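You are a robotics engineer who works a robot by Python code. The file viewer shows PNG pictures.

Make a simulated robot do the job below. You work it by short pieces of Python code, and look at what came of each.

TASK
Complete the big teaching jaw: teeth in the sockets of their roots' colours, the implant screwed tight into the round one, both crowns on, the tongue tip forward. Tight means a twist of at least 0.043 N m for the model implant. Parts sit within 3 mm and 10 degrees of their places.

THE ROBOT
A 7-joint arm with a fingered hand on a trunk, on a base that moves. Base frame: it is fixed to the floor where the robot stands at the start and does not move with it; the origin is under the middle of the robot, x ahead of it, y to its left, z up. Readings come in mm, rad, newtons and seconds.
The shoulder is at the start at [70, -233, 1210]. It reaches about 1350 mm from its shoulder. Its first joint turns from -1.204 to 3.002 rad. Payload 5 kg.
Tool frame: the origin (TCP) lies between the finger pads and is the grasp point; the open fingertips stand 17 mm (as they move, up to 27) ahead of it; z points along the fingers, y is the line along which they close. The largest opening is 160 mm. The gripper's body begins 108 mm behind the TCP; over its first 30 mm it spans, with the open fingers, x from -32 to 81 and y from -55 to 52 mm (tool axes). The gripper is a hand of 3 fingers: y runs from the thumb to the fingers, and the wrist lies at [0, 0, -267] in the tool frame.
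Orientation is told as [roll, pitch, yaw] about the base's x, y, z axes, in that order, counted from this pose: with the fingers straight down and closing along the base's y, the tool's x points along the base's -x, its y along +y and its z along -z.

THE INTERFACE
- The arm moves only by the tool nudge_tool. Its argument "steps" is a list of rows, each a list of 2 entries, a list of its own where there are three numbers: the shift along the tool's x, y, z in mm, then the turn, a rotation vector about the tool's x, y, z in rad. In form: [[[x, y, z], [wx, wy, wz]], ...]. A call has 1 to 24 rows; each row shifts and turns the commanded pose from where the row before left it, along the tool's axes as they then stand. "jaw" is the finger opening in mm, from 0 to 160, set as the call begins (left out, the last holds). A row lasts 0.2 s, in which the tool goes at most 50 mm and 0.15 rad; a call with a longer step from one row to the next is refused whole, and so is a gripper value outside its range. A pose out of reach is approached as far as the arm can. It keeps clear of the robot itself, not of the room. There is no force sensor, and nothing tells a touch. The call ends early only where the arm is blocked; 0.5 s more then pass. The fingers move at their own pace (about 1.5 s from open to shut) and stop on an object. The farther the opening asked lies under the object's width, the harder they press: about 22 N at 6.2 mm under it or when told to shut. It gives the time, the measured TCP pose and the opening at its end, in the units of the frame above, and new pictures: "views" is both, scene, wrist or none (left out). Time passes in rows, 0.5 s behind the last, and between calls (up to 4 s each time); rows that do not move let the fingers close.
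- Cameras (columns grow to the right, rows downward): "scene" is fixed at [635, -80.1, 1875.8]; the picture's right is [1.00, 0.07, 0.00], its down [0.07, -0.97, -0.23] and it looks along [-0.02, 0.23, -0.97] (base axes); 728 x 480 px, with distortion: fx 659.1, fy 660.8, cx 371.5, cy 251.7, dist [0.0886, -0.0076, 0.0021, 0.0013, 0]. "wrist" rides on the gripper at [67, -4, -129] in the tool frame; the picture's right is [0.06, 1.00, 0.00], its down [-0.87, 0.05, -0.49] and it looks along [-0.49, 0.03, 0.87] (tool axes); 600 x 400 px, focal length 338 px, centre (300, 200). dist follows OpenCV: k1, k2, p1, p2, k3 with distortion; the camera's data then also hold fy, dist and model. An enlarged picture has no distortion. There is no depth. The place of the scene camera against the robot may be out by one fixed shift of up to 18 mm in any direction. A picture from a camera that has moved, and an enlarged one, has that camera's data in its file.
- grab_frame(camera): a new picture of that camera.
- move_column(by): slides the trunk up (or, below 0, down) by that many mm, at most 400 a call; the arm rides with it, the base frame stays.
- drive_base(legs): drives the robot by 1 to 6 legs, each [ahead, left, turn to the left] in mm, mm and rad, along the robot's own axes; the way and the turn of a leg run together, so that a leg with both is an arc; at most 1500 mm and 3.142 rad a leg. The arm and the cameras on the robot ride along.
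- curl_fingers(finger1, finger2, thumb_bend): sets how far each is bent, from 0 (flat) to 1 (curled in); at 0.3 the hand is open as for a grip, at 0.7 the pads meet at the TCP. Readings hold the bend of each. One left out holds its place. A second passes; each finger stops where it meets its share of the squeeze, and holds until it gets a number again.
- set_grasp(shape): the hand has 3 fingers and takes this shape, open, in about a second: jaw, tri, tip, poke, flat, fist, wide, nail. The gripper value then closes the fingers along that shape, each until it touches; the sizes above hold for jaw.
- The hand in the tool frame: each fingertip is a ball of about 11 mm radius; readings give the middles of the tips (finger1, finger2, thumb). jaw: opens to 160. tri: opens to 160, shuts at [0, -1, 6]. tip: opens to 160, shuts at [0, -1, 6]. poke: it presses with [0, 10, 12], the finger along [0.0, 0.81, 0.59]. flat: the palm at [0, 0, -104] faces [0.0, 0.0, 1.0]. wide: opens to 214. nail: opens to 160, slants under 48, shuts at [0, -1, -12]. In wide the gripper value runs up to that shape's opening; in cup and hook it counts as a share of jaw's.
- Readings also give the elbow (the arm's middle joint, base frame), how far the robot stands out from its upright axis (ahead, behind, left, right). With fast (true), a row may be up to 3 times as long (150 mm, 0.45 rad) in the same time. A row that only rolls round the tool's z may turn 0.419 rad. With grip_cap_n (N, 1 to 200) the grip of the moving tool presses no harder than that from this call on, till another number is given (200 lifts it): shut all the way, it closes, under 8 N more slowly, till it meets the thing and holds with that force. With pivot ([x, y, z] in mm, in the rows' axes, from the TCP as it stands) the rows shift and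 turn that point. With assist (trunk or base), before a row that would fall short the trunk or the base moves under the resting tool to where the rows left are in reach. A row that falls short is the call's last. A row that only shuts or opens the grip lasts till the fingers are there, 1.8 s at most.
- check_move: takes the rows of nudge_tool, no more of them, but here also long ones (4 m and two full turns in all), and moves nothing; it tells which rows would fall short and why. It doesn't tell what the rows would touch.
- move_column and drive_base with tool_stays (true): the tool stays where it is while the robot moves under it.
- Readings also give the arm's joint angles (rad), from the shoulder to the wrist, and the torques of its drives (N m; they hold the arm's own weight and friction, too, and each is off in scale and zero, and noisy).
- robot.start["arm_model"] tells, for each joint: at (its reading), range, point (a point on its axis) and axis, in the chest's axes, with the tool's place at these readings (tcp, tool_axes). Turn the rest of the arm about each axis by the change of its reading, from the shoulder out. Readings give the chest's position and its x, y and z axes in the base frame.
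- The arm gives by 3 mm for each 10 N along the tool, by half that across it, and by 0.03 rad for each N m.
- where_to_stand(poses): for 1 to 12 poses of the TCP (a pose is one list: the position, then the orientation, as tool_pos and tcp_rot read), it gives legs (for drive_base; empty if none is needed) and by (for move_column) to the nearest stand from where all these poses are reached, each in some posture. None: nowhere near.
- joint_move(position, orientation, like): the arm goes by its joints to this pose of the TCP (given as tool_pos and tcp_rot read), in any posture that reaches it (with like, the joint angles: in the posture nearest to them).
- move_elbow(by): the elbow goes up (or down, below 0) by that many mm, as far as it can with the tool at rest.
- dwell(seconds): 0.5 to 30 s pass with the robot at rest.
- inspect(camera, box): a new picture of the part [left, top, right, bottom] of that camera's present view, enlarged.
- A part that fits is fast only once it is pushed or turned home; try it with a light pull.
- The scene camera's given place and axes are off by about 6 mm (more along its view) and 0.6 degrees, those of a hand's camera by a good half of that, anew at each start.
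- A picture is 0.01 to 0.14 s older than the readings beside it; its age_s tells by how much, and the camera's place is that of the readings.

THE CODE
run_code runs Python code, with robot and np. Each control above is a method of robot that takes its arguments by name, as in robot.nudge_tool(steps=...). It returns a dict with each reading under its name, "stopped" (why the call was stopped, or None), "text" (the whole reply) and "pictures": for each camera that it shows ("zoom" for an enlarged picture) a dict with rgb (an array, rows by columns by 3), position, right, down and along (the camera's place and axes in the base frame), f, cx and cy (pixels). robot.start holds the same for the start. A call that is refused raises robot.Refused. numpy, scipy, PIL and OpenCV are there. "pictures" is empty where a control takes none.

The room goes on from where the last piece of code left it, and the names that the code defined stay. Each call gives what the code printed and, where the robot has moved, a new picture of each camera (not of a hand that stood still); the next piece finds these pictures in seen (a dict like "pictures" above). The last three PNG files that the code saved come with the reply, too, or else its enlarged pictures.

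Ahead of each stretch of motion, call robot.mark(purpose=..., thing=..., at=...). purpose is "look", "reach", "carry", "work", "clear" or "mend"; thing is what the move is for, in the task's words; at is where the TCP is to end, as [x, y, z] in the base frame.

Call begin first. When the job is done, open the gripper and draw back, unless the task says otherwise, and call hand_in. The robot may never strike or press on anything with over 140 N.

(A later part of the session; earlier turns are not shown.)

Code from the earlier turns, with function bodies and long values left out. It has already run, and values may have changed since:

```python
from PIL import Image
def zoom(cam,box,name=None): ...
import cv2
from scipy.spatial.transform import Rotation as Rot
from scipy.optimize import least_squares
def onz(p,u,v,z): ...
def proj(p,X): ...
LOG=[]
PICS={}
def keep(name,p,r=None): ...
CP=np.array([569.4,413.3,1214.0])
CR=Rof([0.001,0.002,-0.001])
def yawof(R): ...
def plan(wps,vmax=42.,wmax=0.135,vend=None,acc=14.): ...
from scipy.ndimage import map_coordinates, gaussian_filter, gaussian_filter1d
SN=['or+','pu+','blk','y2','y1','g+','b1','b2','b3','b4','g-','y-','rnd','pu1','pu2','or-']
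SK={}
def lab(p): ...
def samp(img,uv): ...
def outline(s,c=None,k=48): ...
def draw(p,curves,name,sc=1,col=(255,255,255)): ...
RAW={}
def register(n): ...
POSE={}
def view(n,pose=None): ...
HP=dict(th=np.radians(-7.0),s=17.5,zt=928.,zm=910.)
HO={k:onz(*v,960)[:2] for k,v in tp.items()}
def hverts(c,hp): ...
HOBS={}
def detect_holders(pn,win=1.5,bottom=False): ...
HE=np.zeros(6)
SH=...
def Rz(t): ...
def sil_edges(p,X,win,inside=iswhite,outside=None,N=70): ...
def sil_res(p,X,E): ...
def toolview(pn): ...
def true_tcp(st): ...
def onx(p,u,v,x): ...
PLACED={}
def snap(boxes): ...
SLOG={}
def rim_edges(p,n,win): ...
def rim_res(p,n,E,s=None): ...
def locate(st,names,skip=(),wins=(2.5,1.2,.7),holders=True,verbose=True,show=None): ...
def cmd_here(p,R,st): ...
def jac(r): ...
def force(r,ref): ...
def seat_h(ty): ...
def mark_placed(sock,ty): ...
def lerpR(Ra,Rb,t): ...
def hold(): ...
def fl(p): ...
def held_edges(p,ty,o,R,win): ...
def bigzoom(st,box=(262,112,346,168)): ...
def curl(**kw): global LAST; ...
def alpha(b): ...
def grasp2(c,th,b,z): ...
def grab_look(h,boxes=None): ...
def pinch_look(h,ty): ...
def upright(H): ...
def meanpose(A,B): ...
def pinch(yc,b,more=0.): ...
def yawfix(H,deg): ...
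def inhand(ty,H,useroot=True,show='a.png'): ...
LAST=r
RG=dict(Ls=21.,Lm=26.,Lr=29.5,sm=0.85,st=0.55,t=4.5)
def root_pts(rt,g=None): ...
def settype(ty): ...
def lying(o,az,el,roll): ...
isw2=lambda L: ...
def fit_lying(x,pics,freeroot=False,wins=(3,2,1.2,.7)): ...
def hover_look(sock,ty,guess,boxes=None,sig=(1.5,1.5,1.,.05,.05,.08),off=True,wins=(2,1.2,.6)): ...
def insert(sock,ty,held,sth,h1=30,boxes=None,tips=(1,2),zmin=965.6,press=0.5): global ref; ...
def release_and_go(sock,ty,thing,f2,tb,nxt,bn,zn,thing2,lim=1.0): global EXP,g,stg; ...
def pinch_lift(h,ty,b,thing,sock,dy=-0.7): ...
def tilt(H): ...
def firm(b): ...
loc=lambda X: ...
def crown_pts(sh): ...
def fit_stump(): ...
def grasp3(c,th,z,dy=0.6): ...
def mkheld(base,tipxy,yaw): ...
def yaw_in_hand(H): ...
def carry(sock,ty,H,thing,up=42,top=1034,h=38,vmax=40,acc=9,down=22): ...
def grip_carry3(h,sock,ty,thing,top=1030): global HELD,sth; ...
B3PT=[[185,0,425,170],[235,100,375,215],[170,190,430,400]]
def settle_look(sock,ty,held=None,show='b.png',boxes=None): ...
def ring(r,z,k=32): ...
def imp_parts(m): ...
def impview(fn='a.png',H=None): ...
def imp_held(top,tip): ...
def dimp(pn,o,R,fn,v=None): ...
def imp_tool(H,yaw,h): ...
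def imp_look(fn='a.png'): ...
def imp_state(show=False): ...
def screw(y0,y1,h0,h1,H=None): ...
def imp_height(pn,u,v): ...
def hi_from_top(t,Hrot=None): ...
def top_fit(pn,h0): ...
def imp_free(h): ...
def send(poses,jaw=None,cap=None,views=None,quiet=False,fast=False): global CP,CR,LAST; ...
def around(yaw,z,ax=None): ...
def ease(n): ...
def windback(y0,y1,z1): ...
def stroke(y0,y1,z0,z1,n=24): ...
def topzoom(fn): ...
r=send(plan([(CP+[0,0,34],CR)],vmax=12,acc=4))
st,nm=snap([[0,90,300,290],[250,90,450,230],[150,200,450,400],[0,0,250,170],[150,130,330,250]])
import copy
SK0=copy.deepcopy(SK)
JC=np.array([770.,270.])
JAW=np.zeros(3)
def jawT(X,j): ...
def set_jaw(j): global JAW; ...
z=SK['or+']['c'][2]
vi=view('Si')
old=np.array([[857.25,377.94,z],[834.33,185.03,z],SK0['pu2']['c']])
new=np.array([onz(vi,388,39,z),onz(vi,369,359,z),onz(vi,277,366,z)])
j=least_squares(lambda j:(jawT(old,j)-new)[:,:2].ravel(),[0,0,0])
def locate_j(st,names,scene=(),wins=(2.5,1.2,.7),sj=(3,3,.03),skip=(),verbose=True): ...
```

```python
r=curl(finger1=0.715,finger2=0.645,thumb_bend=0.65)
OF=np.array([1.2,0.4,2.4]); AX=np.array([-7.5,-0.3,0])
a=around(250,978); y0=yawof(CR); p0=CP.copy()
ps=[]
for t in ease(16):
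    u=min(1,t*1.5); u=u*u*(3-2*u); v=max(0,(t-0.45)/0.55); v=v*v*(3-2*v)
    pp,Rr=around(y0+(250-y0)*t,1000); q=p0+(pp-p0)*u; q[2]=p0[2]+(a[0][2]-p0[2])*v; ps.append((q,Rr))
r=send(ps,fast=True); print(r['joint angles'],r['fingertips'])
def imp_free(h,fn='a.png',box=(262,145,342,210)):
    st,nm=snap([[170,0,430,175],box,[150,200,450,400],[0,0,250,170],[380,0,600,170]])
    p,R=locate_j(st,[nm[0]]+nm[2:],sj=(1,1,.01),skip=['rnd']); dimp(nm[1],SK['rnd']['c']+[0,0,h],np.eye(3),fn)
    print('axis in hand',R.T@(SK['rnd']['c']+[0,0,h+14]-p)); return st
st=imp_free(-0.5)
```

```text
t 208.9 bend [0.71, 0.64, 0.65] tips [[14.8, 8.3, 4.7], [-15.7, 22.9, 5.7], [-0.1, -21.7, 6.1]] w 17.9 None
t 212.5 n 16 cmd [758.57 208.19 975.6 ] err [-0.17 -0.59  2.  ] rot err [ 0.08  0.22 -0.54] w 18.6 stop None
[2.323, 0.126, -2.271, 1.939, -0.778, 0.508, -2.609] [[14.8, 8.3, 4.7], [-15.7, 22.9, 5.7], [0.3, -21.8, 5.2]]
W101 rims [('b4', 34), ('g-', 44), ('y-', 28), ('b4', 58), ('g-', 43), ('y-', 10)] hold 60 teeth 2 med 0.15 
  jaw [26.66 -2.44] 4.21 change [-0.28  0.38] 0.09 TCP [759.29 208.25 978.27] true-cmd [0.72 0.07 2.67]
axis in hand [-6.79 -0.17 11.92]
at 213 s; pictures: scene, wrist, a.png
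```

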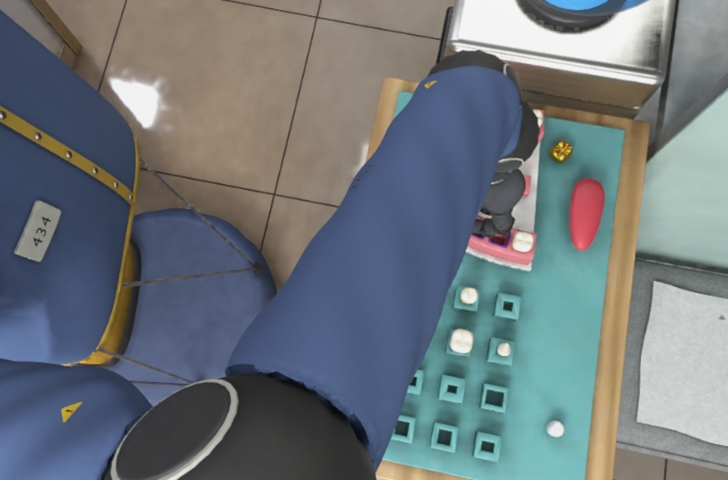

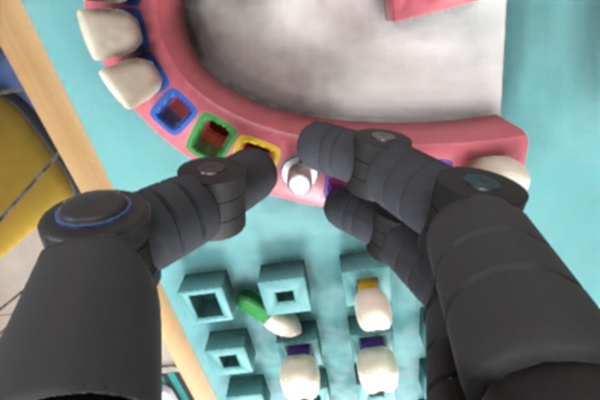

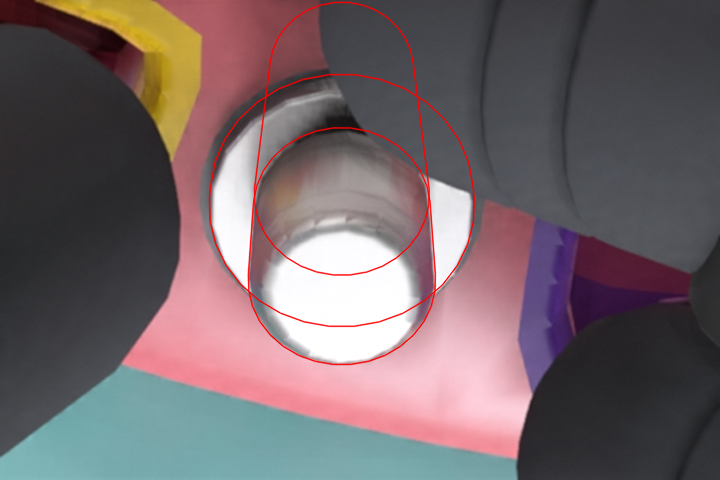

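```python
imp_height(st+'b',341,294)
OF=np.array([0.8,0.1,2.6]); AX=np.array([-7.5,0.0,0])
robot.mark(purpose='work',thing='implant',at=fl(around(250,972.2)[0]+OF))
r=send(plan([around(250,972.2)],vmax=4,acc=3)); st=imp_free(-0.5,'b.png',box=(262,150,342,215)); ref=LAST
```

```text
W101b collar height 0.12 side miss [-0.06  0.02] top in hand [-6.79 -0.23 11.3 ]
t 213.5 n 3 cmd [758.51 208.91 969.6 ] err [-0.71  0.79  0.9 ] rot err [ 0.06  0.34 -0.71] w 18.6 stop None
W102 rims [('b4', 31), ('g-', 35), ('y-', 18), ('b4', 59), ('g-', 35)] hold 55 teeth 2 med 0.16 
  jaw [26.72 -2.48] 4.23 change [ 0.06 -0.04] 0.02 TCP [759.29 209.7  971.75] true-cmd [0.79 0.79 2.15]
axis in hand [-8.16  0.44  5.39]
at 214 s; pictures: scene, wrist, b.png
```

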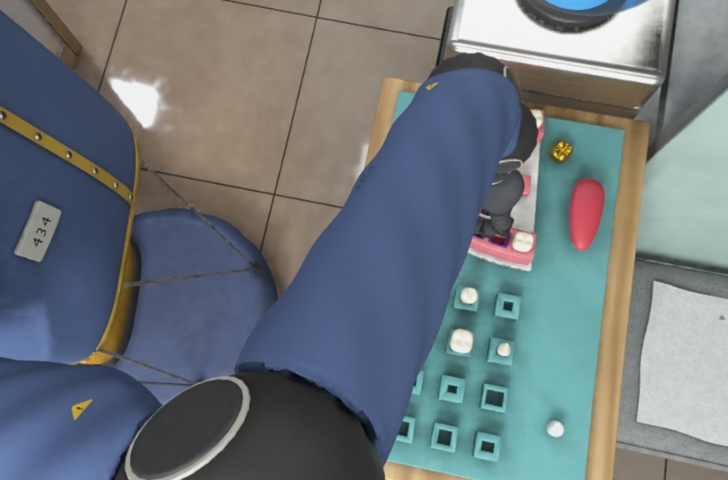

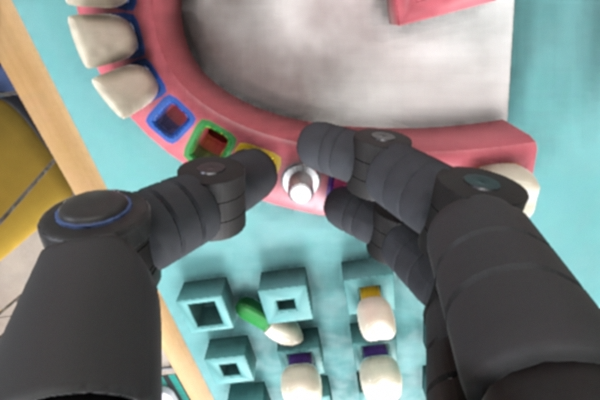

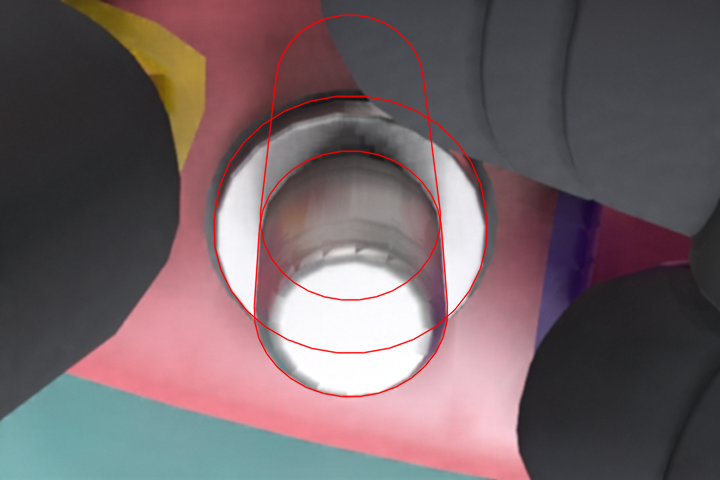

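```python
r=curl(finger2=0.728,thumb_bend=0.709); firm(6.); print(force(r,ref),r['joint torques'])
def topzoom(fn):
    st,nm=snap([[170,0,430,175],[270,160,330,210],[150,200,450,400],[0,0,250,170],[380,0,600,170]])
    p,R=locate_j(st,[nm[0]]+nm[2:],sj=(1,1,.01),skip=['rnd']); Image.fromarray(PICS[nm[1]]['rgb']).save(fn)
    f=[(p+R@np.array(t))[2].round(1) for t in LAST['fingertips']]
    print('axis in hand',R.T@(SK['rnd']['c']+[0,0,13.5]-p),'tip heights',f); return st
s1=topzoom('a.png')
```

```text
t 214.8 bend [0.71, 0.7, 0.7] tips [[14.8, 8.3, 4.7], [-15.7, 10.9, 4.6], [-0.2, -11.9, 5.2]] w 10.7 None
tip distance 27.6 over width 15.6
[ 1.94 -0.63 -0.04] [39.0, 2.4, 10.52, -5.24, 0.45, -0.3, -0.27]
W103 rims [('b4', 30), ('g-', 44), ('y-', 13), ('b4', 59), ('g-', 43), ('y-', 10)] hold 44 teeth 2 med 0.13 
  jaw [26.63 -2.43] 4.24 change [-0.09  0.05] 0.01 TCP [759.92 209.42 972.13] true-cmd [1.41 0.51 2.53]
axis in hand [-8.1  -0.35  5.79] tip heights [np.float64(967.4), np.float64(967.5), np.float64(967.0)]
at 215 s; pictures: scene, wrist, a.png
```

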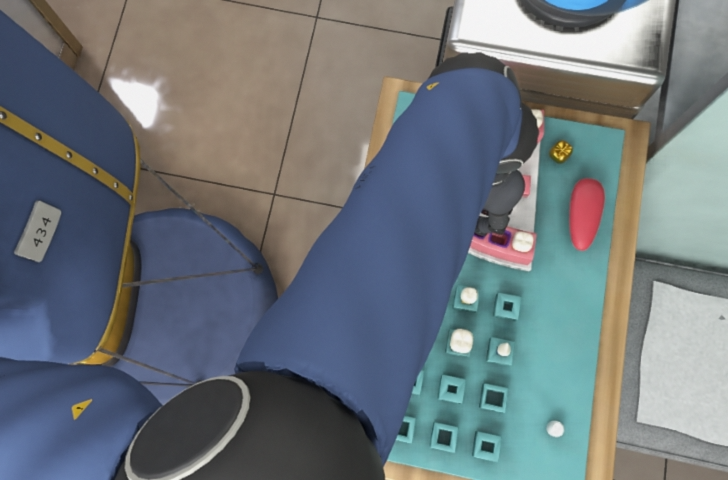

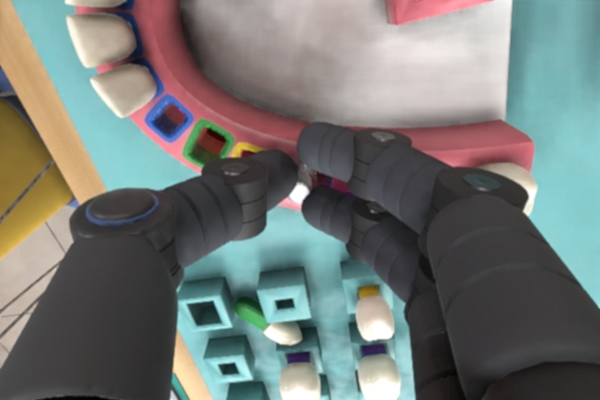

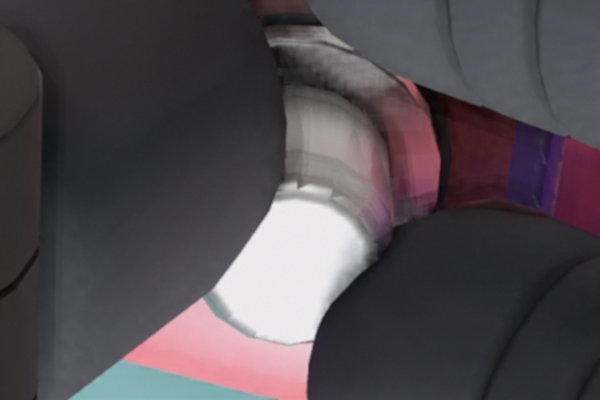

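```python
OF=np.array([1.0,0.6,2.4]); AX=np.array([-7.9,-0.2,0])
def turn(y0,y1,z0,z1):
    n=int(np.ceil(abs(y1-y0)/8.0))+2
    r=send([around(y0+(y1-y0)*t,z0+(z1-z0)*t) for t in ease(n)]); print(r['joint torques'],r['fingertips']); firm(6.); return r
r=turn(250,198,972.0,971.2); s2=topzoom('a.png')
```

```text
t 216.9 n 9 cmd [763.32 203.6  968.8 ] err [0.18 0.1  3.1 ] rot err [-0.02  0.05 -0.56] w 11.8 stop None
[39.36, -0.21, 11.98, -6.28, 1.03, -0.83, -0.39] [[14.8, 8.3, 4.7], [-15.2, 10.1, 5.4], [-0.3, -13.8, 5.4]]
tip distance 28.2 over width 16.2
W104 rims [('pu1', 20), ('pu2', 49), ('y-', 14), ('pu1', 12), ('pu2', 60)] hold 23 teeth 2 med 0.19 
  jaw [26.86 -2.6 ] 4.14 change [ 0.24 -0.17] -0.1 TCP [763.49 203.4  971.87] true-cmd [ 0.17 -0.2   3.07]
axis in hand [-6.77 -0.55  5.53] tip heights [np.float64(967.2), np.float64(966.5), np.float64(966.4)]
at 217 s; pictures: scene, wrist, a.png
```

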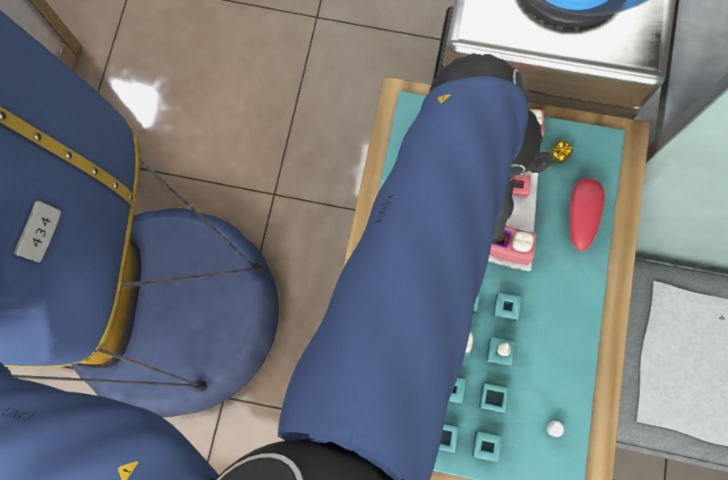

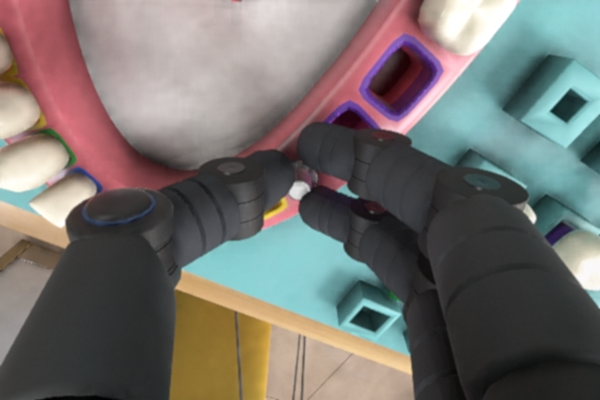

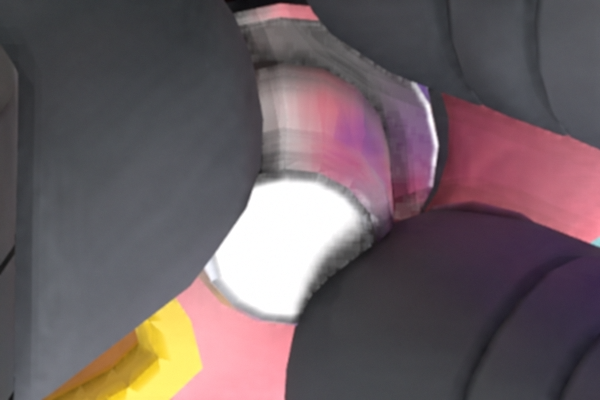

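```python
def collar_phase(pn,h=-0.3,N=16):
    """phase of the collar's polygon against the base frame, and against the hand"""
    p=view(pn); L=lab(p); c=SK['rnd']['c']+[0,0,h+2.]
    ang=np.radians(np.arange(0,360,1.)); rr=np.arange(8.2,9.6,.02)
    X=np.stack([c[0]+rr*np.cos(ang)[:,None],c[1]+rr*np.sin(ang)[:,None],np.full((360,len(rr)),c[2])],-1)
    V=samp(L,proj(p,X.reshape(-1,3))).reshape(360,len(rr),3)[...,0]
    G=-gaussian_filter1d(np.nan_to_num(V),3,axis=1,order=1,mode='nearest'); return ang,rr,V,G
def phase_img(pns,fn):
    rows=[]
    for pn in pns:
        ang,rr,V,G=collar_phase(pn); rows.append(np.nan_to_num(V).T[::-1]*2.55); rows.append(np.full((3,360),255.))
    im=np.clip(np.vstack(rows),0,255).astype(np.uint8); im=cv2.resize(im,None,fx=3,fy=2,interpolation=cv2.INTER_CUBIC); im=cv2.cvtColor(im,cv2.COLOR_GRAY2RGB)
    for k in range(16): cv2.line(im,(int(k*22.5*3),0),(int(k*22.5*3),8),(255,0,0),1)
    Image.fromarray(im).save(fn)
OF=np.array([0.7,0.2,2.5]); AX=np.array([-7.5,-0.5,0])
r=turn(198,142,971.3,971.0); s3=topzoom('a.png')
phase_img(['W102b',s1+'b',s2+'b',s3+'b'],'b.png')
```

```text
t 219.0 n 9 cmd [761.77 196.63 968.5 ] err [-1.97  0.87  3.3 ] rot err [ 0.05  0.25 -0.15] w 12.3 stop None
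[41.66, 1.55, 10.99, -5.79, 0.19, -1.55, -0.49] [[14.8, 8.3, 4.7], [-14.6, 8.5, 4.6], [-0.3, -13.8, 5.4]]
tip distance 26.5 over width 14.5
W105 rims [('pu1', 39), ('pu2', 46), ('b4', 47), ('g-', 48), ('y-', 21), ('pu2', 20)] hold 15 teeth 3 med 0.18 
  jaw [26.97 -2.8 ] 4.13 change [ 0.1  -0.21] -0.01 TCP [761.36 197.4  972.53] true-cmd [-0.41  0.76  4.03]
axis in hand [-6.06 -0.68  6.21] tip heights [np.float64(967.8), np.float64(968.0), np.float64(967.1)]
at 219 s; pictures: scene, wrist, a.png, b.png
```

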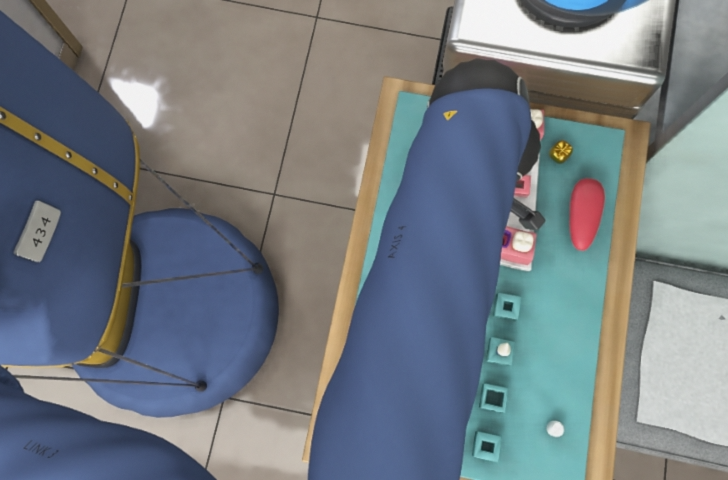

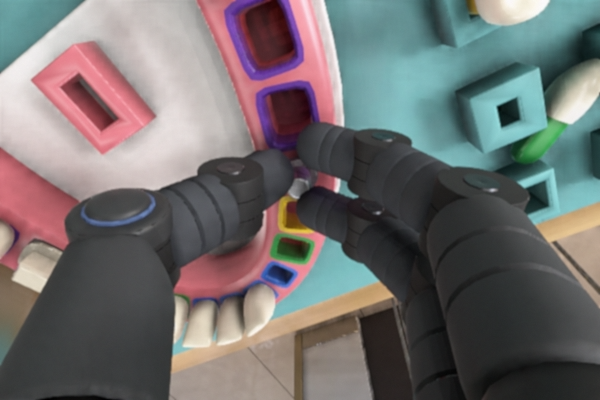

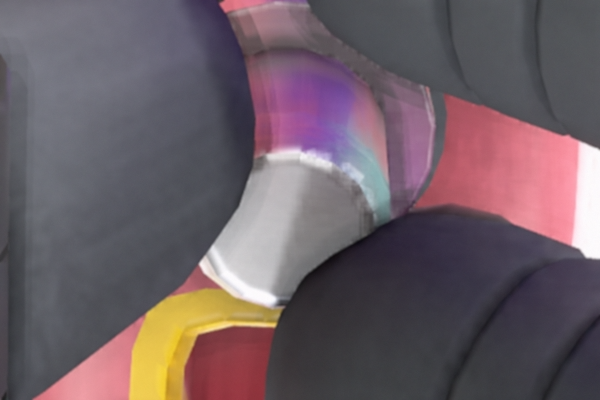

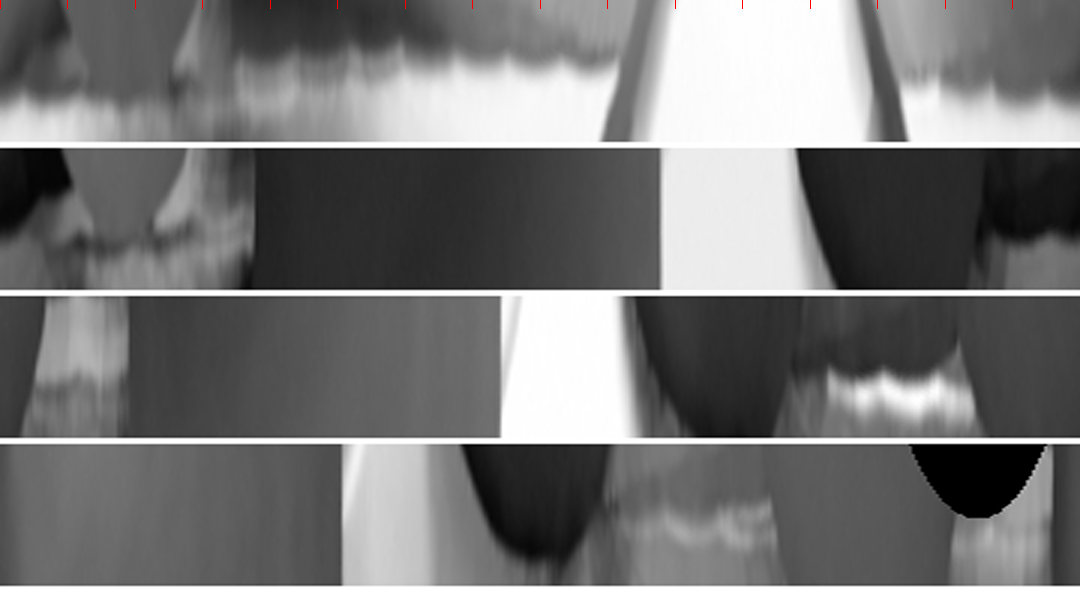

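```python
def torques(n):
    T=np.array([robot.dwell(seconds=0.5)['joint torques'] for _ in range(n)]); print('mean',T.mean(0).round(3),'sd',T.std(0).round(3),'j7',T[:,6]); return T.mean(0)
T_slip=torques(6)
```

```text
mean [41.16  1.37 10.86 -6.19 -0.01 -1.74 -0.41] sd [0.24 0.27 0.41 0.26 0.02 0.03 0.03] j7 [-0.43 -0.44 -0.37 -0.38 -0.41 -0.42]
at 222 s; pictures: scene, wrist
```

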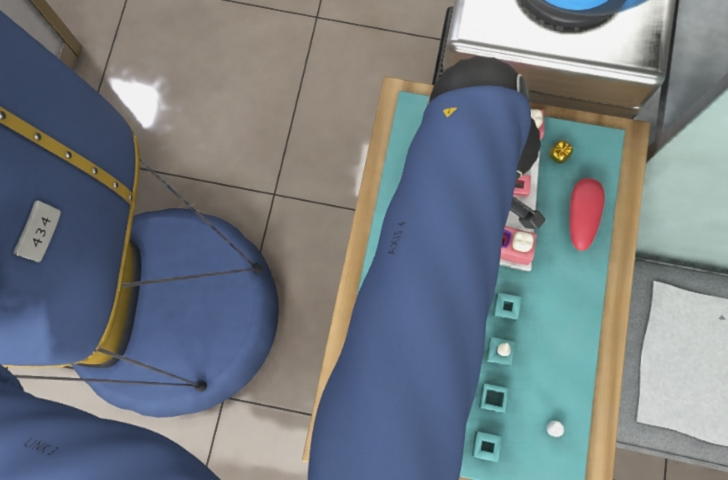

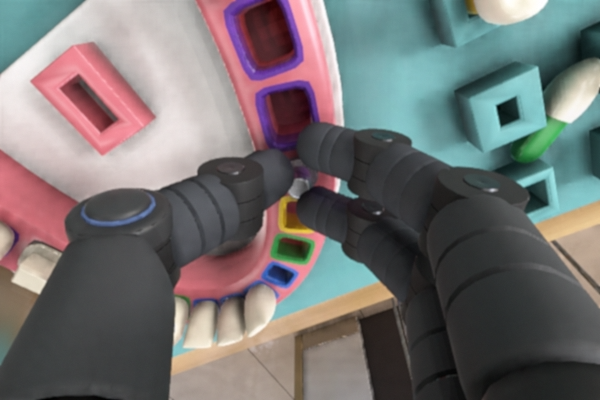

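```python
r=curl(finger2=0.655,thumb_bend=0.66)
T_free=torques(6); print('all logged j7',np.median([l['r']['joint torques'][6] for l in LOG]).round(3))
st=imp_free(-0.5,'a.png',box=(266,150,336,210)); PH0=st+'b'
def phase(pn,h=-0.3):
    ang,rr,V,G=collar_phase(pn,h); j=G.argmax(1); g=G.max(1); e=rr[j]; ok=(g>0.5*np.percentile(g,75))&(e>8.4)&(e<9.35)
    best=[]
    for ph in np.arange(0,18,.25):
        m=9*np.cos(np.radians(9))/np.cos(np.radians((np.degrees(ang)-ph)%18-9))-9
        A=np.c_[np.ones(360),np.cos(ang),np.sin(ang),np.cos(2*ang),np.sin(2*ang)][ok]; y=(e-m)[ok]; w=np.ones(ok.sum())
        for _ in range(8): c=np.linalg.lstsq(A*w[:,None],y*w,rcond=None)[0]; d=y-A@c; w=1/np.sqrt(1+(d/.03)**2)
        best.append(np.log1p((d/.03)**2).mean())
    k=int(np.argmin(best)); return k*.25,round(best[k],2),round(max(best),2),int(ok.sum())
for pn in('W94b','W97b','W101b','W102b',PH0): print(pn,phase(pn) if pn not in('W94b','W97b') else '')
phase_img(['W102b',s2+'b',s3+'b',PH0],'b.png')
```

```text
t 223.3 bend [0.71, 0.65, 0.66] tips [[14.8, 8.3, 4.7], [-15.4, 21.1, 6.1], [-0.4, -20.9, 5.1]] w 17.2 None
mean [41.42  1.03 12.05 -4.75  0.16 -0.59 -0.46] sd [0.27 0.39 0.13 0.25 0.05 0.1  0.04] j7 [-0.41 -0.41 -0.45 -0.45 -0.51 -0.5 ]
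all logged j7 -0.44
W106 rims [('pu1', 41), ('pu2', 47), ('b4', 47), ('g-', 48), ('y-', 31), ('pu2', 21)] hold 16 teeth 3 med 0.13 
  jaw [26.75 -2.67] 4.25 change [-0.22  0.13] 0.13 TCP [762.19 197.29 971.25] true-cmd [0.42 0.66 2.75]
axis in hand [-6.89 -0.24  4.91]
W94b 
W97b 
W101b (6.5, np.float64(0.56), np.float64(1.48), 178)
W102b (6.75, np.float64(0.77), np.float64(1.65), 242)
W106b (6.75, np.float64(1.04), np.float64(1.98), 222)
at 226 s; pictures: scene, wrist, a.png, b.png
```

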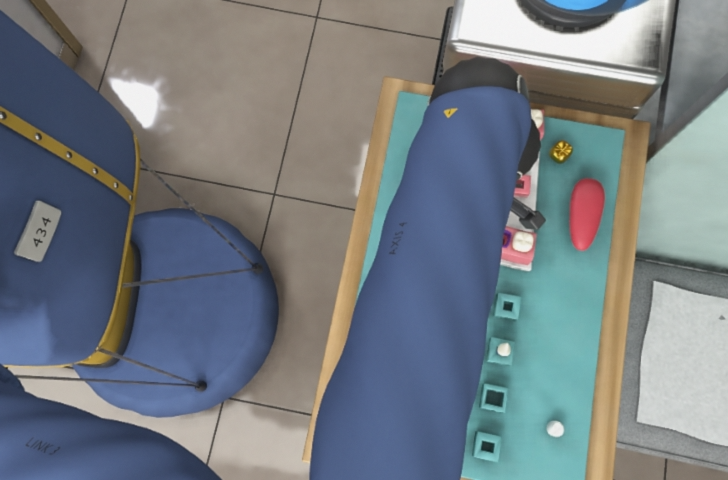

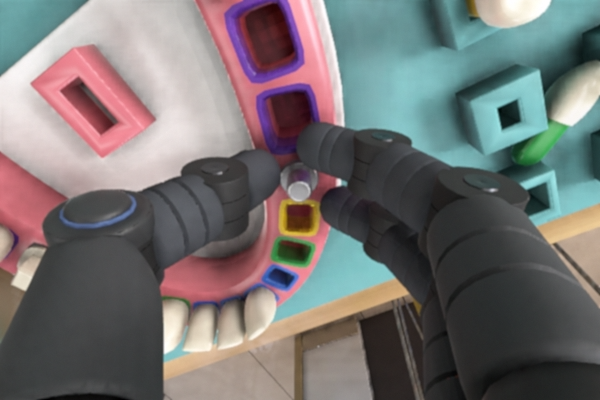

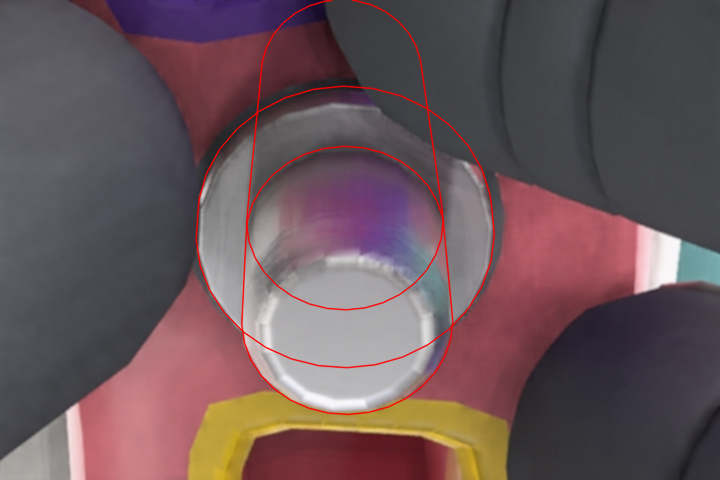

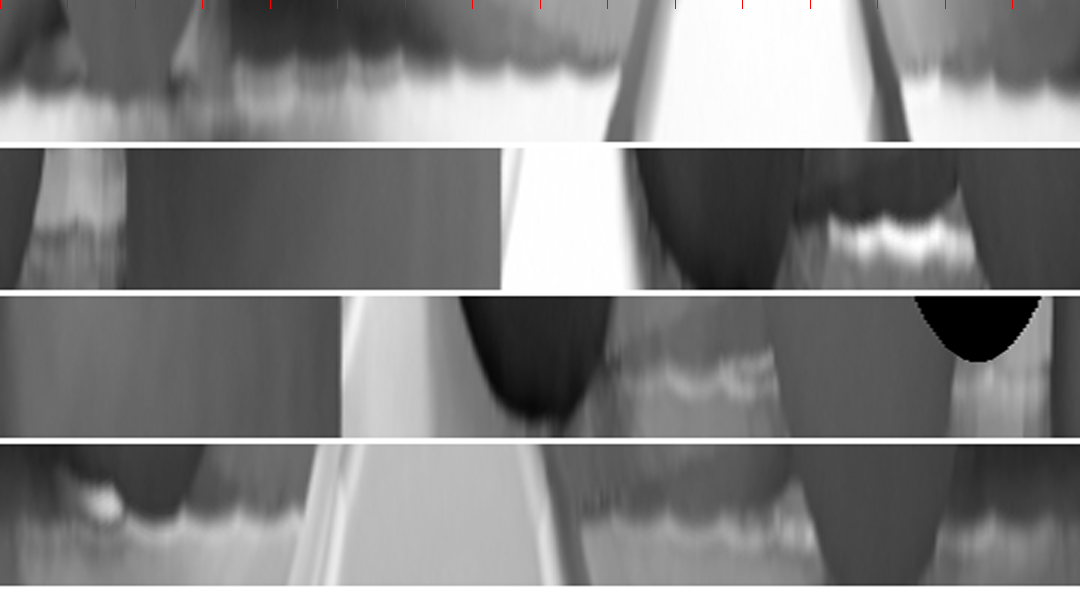

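```python
import inspect as _i
robot.mark(purpose='work',thing='the implant',at=fl(around(115,971.2)[0]))
r=curl(finger2=0.728,thumb_bend=0.714); firm(6.)
st=topzoom('a.png')
```

```text
t 227.5 bend [0.71, 0.7, 0.7] tips [[14.8, 8.3, 4.7], [-14.5, 9.8, 5.4], [0.3, -14.2, 5.9]] w 11.4 None
tip distance 28.2 over width 16.2
W107 rims [('pu1', 39), ('pu2', 47), ('b4', 47), ('g-', 48), ('y-', 22), ('pu2', 21)] hold 17 teeth 2 med 0.16 
  jaw [26.81 -2.68] 4.21 change [ 0.07 -0.  ] -0.04 TCP [761.91 197.43 972.5 ] true-cmd [0.14 0.8  4.  ]
axis in hand [-6.58 -0.33  6.15] tip heights [np.float64(967.8), np.float64(967.1), np.float64(966.5)]
at 228 s; pictures: scene, wrist, a.png
```

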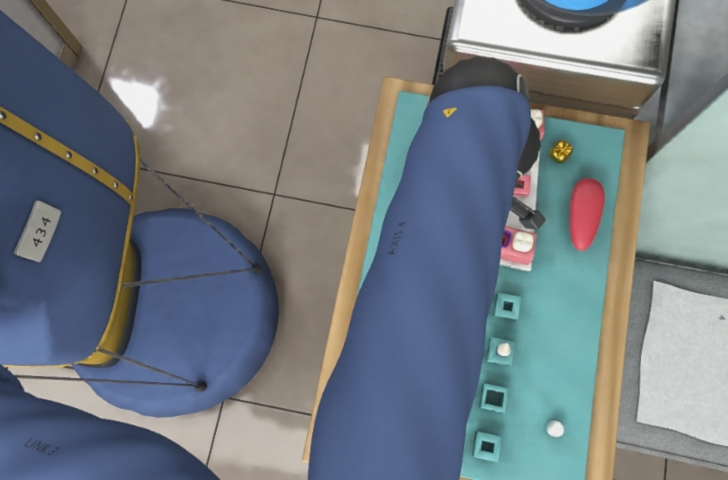

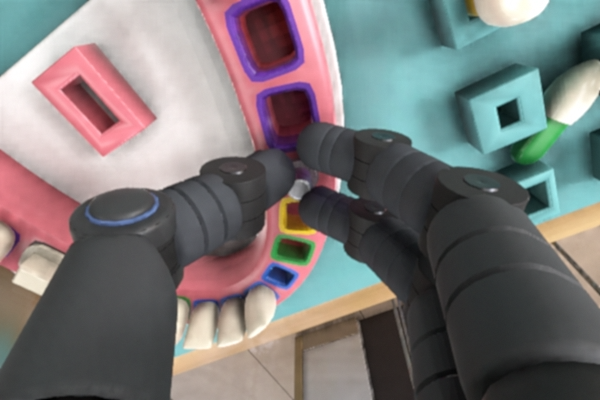

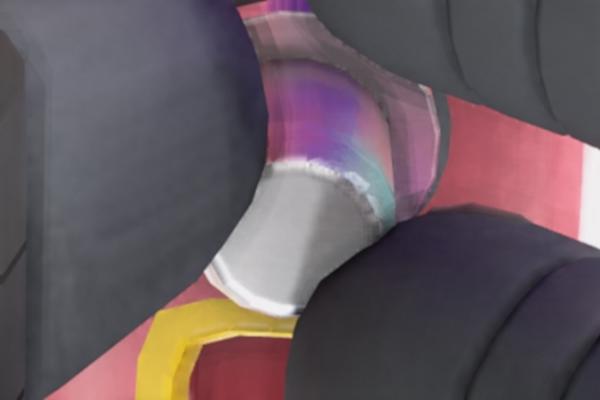

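```python
r=turn(142,115,971.2,970.9)
T1=torques(5)
st=topzoom('b.png')
r=curl(finger2=0.655,thumb_bend=0.66)
T0=torques(4)
st=imp_free(-0.5,box=(266,150,336,210)); print(phase(st+'b'), phase('W106b'))
```

```text
t 229.3 n 6 cmd [758.92 194.51 968.4 ] err [-1.52  0.79  3.7 ] rot err [ 0.24  0.17 -0.36] w 12.4 stop None
[38.88, -0.1, 9.48, -3.55, -0.77, -0.92, -0.47] [[14.8, 8.3, 4.7], [-14.8, 7.9, 3.1], [0.3, -14.2, 5.9]]
tip distance 26.9 over width 14.9
mean [39.01  0.89  9.26 -3.71 -0.7  -0.8  -0.4 ] sd [0.19 0.27 0.21 0.16 0.05 0.07 0.03] j7 [-0.36 -0.41 -0.37 -0.42 -0.44]
W108 rims [('pu1', 41), ('pu2', 50), ('b4', 46), ('g-', 22), ('pu1', 24), ('pu2', 60)] hold 18 teeth 6 med 0.18 
  jaw [27.24 -2.9 ] 4.16 change [ 0.43 -0.22] -0.05 TCP [759.01 196.2  972.61] true-cmd [0.09 1.69 4.21]
axis in hand [-5.53 -0.69  6.29] tip heights [np.float64(967.9), np.float64(969.6), np.float64(966.7)]
t 233.1 bend [0.71, 0.65, 0.69] tips [[14.8, 8.3, 4.7], [-15.6, 21.3, 6.0], [-0.2, -16.7, 5.0]] w 13.4 None
mean [40.87  0.27 12.17 -4.24  0.13 -0.53 -0.43] sd [0.64 0.33 0.37 0.74 0.02 0.13 0.03] j7 [-0.46 -0.46 -0.39 -0.42]
W109 rims [('pu1', 48), ('pu2', 48), ('b4', 46), ('g-', 39), ('y-', 19), ('pu1', 21), ('pu2', 60)] hold 18 teeth 7 med 0.19 
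  jaw [27.15 -2.87] 4.18 change [-0.09  0.03] 0.02 TCP [758.96 195.19 971.05] true-cmd [0.05 0.68 2.65]
axis in hand [-6.5  -1.08  4.71]
(6.5, np.float64(0.67), np.float64(1.61), 230) (7.5, np.float64(1.21), np.float64(1.91), 218)
at 235 s; pictures: scene, wrist, b.png, a.png
```

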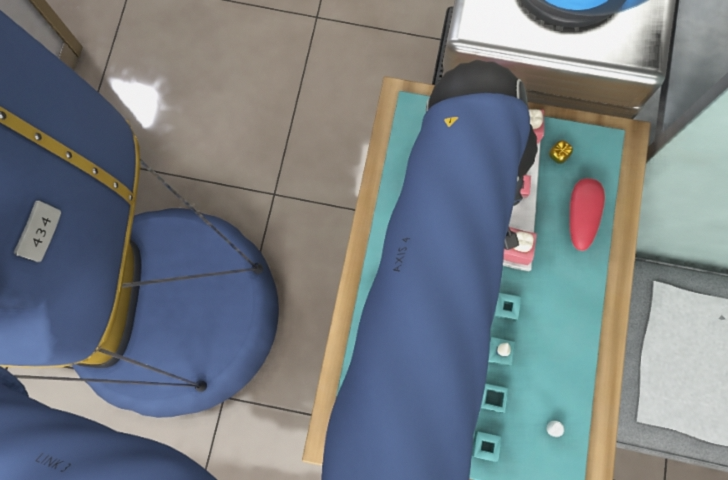

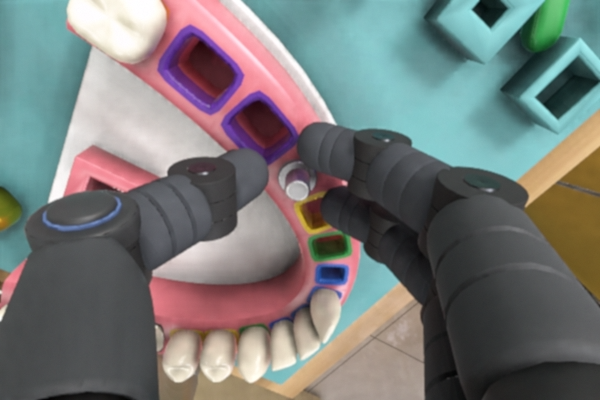

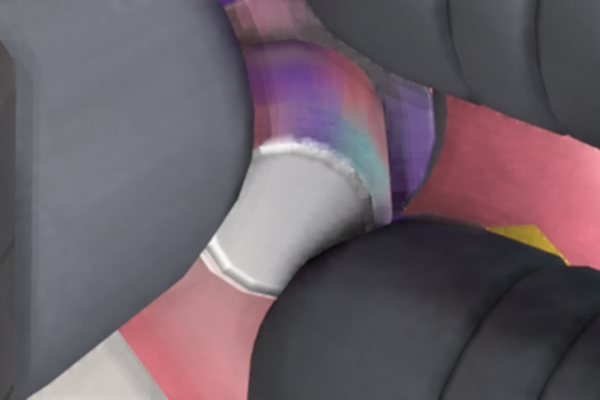

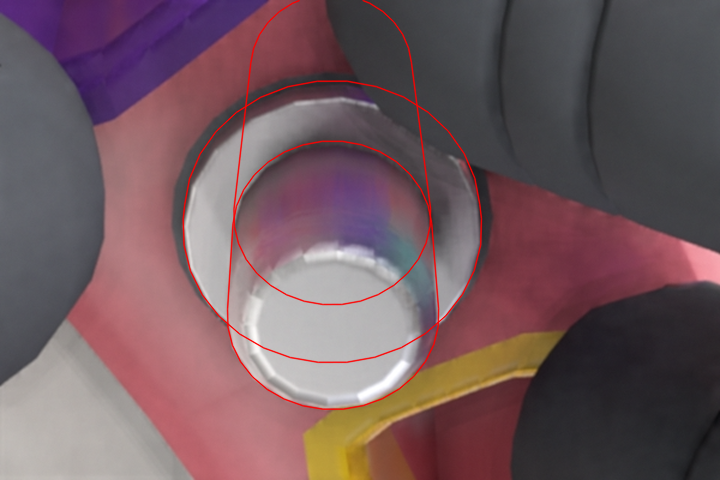

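```python
robot.mark(purpose='work',thing='the implant',at=fl(around(70,970.3)[0]))
OF=np.array([0.1,0.7,2.6])
r=send([around(115,970.5)])
r=curl(finger2=0.735,thumb_bend=0.716); firm(6.)
r=send([around(115-45*t,970.5-0.9*t) for t in (0.14,0.5,0.86,1.0)],fast=True); print(r['joint torques'],r['fingertips']); firm(6.)
st=topzoom('b.png')
```

```text
t 235.8 n 1 cmd [759.81 193.84 967.9 ] err [ 0.79 -0.34  3.4 ] rot err [ 0.08 -0.03 -0.36] w 12.6 stop None
t 237.1 bend [0.71, 0.69, 0.7] tips [[14.8, 8.3, 4.7], [-14.7, 13.5, 4.5], [-0.3, -10.0, 4.0]] w 8.8 None
tip distance 27.6 over width 15.6
t 238.3 n 4 cmd [754.06 193.97 967.  ] err [ 1.94 -2.77  4.4 ] rot err [ 0.16 -0.24 -0.4 ] w 7.9 stop None
[38.08, -2.99, 13.11, -1.56, 1.05, 1.02, -0.48] [[14.8, 8.3, 4.7], [-14.7, 13.5, 4.5], [0.0, -8.7, 1.6]]
tip distance 26.8 over width 14.8
W110 rims [('pu1', 23), ('pu2', 17), ('pu1', 17), ('pu2', 31)] hold 0 teeth 4 med 0.17 
  jaw [27.8  -3.45] 4.17 change [ 0.65 -0.58] -0.01 TCP [757.03 192.88 971.88] true-cmd [ 2.97 -1.09  4.88]
axis in hand [-7.87  2.04  5.54] tip heights [np.float64(967.1), np.float64(967.4), np.float64(970.3)]
at 238 s; pictures: scene, wrist, b.png
```

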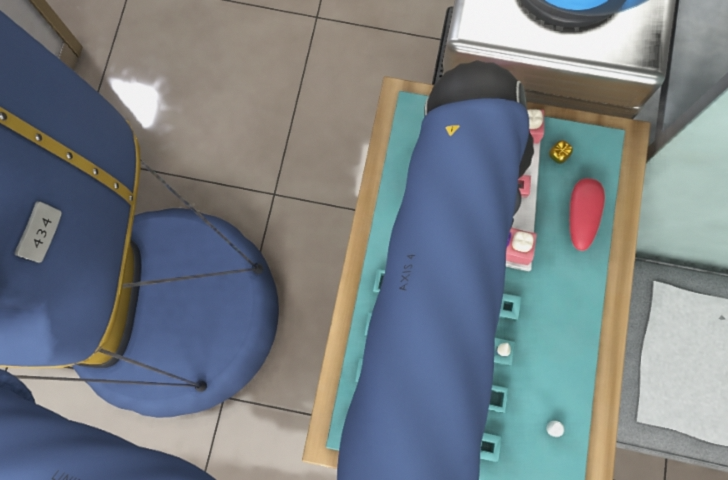

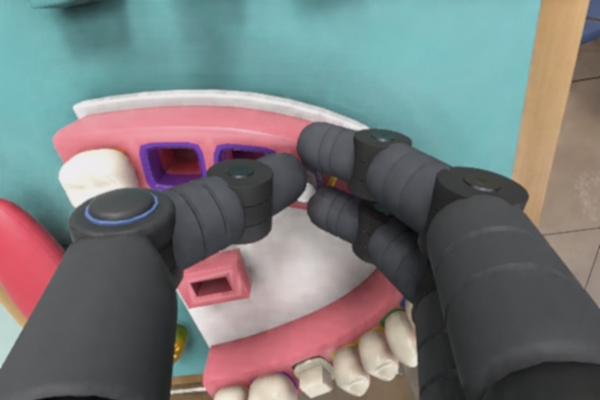

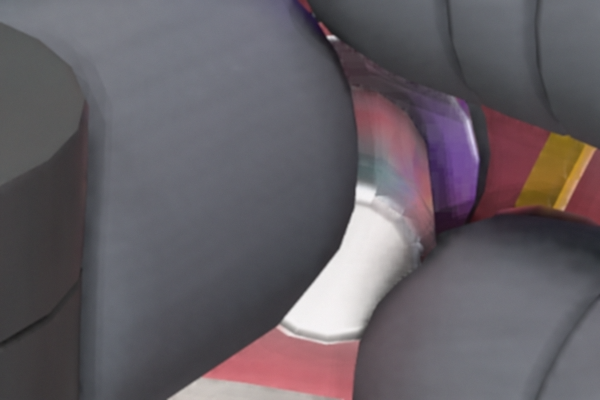

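```python
robot.mark(purpose='clear',thing='the implant',at=fl(CP+[0,0,40]))
r=curl(finger2=0.62,thumb_bend=0.635)
st=imp_free(-0.5,box=(266,150,336,210)); print(phase(st+'b'))
```

```text
t 239.5 bend [0.71, 0.62, 0.63] tips [[14.8, 8.3, 4.7], [-15.0, 26.8, 5.4], [0.1, -25.1, 5.0]] w 21.3 None
W111 rims [('pu1', 27), ('pu2', 11), ('pu1', 16), ('pu2', 28)] hold 0 teeth 4 med 0.16 
  jaw [27.67 -3.42] 4.15 change [-0.13  0.03] -0.02 TCP [754.66 194.1  970.74] true-cmd [0.6  0.13 3.74]
axis in hand [-7.53 -0.46  4.4 ]
(6.75, np.float64(1.03), np.float64(1.69), 235)
at 239 s; pictures: scene, wrist, a.png
```

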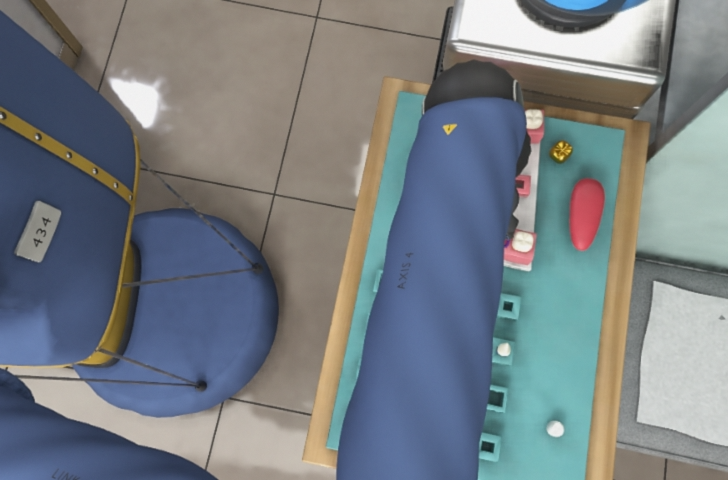

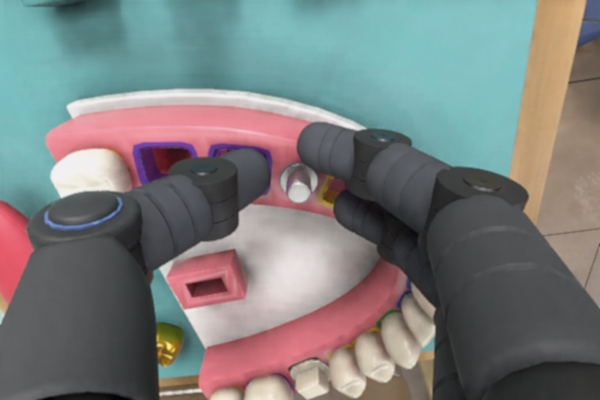

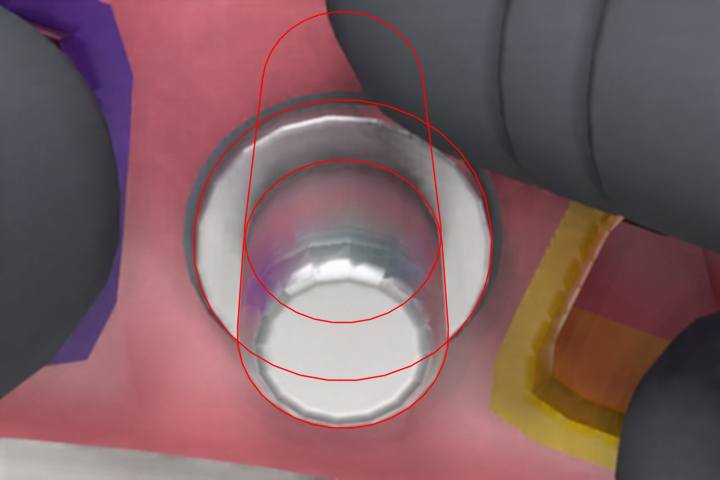

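```python
print({k:np.round(v,1) for k,v in HO.items()})
print({k:np.round(v,2) for k,v in SH.items()})
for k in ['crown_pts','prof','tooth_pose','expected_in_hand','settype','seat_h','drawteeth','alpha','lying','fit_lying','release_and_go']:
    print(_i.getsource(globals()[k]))
print(B3PT, RG)
```

```text
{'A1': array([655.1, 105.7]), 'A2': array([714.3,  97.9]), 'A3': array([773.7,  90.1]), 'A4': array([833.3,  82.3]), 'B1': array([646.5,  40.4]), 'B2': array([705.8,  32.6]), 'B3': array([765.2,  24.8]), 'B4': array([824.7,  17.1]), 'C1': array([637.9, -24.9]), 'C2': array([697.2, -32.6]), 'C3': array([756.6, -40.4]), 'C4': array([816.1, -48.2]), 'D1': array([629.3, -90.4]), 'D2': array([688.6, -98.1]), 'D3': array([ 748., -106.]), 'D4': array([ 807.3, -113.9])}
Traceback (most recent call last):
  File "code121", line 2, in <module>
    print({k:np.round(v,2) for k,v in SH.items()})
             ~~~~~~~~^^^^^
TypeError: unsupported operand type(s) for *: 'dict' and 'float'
at 239 s; pictures: none, as the robot has not moved
```

```python
import linecache
ks=[k for k in linecache.cache if k.startswith('code')]
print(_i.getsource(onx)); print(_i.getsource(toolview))
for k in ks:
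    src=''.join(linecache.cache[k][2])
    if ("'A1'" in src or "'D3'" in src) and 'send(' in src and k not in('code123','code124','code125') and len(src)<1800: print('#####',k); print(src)
keep('Wx',zoom('wrist',[0,90,450,400],'a.png')); register('Wx')
```

```text
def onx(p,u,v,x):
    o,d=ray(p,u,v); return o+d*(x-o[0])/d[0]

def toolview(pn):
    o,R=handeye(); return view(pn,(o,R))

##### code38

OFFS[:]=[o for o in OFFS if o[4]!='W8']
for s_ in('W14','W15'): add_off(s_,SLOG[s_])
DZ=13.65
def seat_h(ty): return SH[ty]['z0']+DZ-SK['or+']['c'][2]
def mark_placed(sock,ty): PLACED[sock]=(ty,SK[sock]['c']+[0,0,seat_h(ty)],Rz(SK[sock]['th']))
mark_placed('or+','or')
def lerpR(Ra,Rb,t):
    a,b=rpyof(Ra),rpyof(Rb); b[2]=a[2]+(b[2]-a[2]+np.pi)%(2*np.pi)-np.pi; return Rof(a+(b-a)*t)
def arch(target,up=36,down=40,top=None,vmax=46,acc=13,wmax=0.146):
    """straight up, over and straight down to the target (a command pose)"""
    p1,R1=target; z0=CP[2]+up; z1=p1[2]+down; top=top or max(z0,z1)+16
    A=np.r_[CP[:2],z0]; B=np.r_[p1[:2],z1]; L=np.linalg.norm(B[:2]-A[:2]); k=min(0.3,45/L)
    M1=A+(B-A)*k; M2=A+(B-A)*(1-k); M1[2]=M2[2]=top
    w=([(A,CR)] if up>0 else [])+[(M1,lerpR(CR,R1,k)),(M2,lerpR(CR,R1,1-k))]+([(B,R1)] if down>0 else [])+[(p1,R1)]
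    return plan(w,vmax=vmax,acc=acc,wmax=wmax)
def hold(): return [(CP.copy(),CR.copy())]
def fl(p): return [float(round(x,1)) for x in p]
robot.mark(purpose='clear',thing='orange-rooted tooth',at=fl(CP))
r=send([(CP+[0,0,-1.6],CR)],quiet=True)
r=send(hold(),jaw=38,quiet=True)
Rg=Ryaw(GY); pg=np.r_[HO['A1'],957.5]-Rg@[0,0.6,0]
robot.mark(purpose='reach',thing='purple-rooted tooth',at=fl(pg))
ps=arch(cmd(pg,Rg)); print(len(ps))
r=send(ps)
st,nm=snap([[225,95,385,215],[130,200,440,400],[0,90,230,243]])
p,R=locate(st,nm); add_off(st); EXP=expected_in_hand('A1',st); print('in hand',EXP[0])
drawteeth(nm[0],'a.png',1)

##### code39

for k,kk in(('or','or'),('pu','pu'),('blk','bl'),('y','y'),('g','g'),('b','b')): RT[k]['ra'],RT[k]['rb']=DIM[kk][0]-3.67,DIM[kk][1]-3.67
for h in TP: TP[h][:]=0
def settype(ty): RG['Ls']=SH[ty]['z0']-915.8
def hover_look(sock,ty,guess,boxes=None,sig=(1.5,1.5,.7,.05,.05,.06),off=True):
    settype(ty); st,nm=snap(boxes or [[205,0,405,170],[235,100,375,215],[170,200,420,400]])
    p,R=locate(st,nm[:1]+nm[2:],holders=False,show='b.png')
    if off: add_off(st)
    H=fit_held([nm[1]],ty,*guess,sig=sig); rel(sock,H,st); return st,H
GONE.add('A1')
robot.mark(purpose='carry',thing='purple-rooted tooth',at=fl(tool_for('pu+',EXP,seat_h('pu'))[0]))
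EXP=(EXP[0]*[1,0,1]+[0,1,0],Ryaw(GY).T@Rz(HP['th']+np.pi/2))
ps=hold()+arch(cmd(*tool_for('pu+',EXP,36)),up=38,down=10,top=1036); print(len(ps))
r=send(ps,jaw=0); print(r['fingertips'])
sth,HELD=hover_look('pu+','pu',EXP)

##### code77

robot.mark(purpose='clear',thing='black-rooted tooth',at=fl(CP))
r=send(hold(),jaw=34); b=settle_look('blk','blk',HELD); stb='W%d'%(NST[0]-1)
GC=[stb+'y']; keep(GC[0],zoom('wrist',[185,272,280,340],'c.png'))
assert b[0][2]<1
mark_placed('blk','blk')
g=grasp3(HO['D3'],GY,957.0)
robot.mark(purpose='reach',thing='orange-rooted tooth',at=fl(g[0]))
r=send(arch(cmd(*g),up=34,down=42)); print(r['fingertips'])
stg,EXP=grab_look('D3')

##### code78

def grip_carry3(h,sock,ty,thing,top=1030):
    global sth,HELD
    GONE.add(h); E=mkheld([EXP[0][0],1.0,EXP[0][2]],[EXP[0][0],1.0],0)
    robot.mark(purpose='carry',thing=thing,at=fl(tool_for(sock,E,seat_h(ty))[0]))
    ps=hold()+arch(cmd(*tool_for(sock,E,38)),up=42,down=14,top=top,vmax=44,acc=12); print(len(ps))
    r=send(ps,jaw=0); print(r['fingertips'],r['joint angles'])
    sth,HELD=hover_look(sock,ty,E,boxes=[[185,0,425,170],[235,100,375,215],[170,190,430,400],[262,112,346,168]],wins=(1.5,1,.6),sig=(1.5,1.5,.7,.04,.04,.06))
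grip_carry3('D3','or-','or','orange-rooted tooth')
at 239 s; pictures: a.png
```

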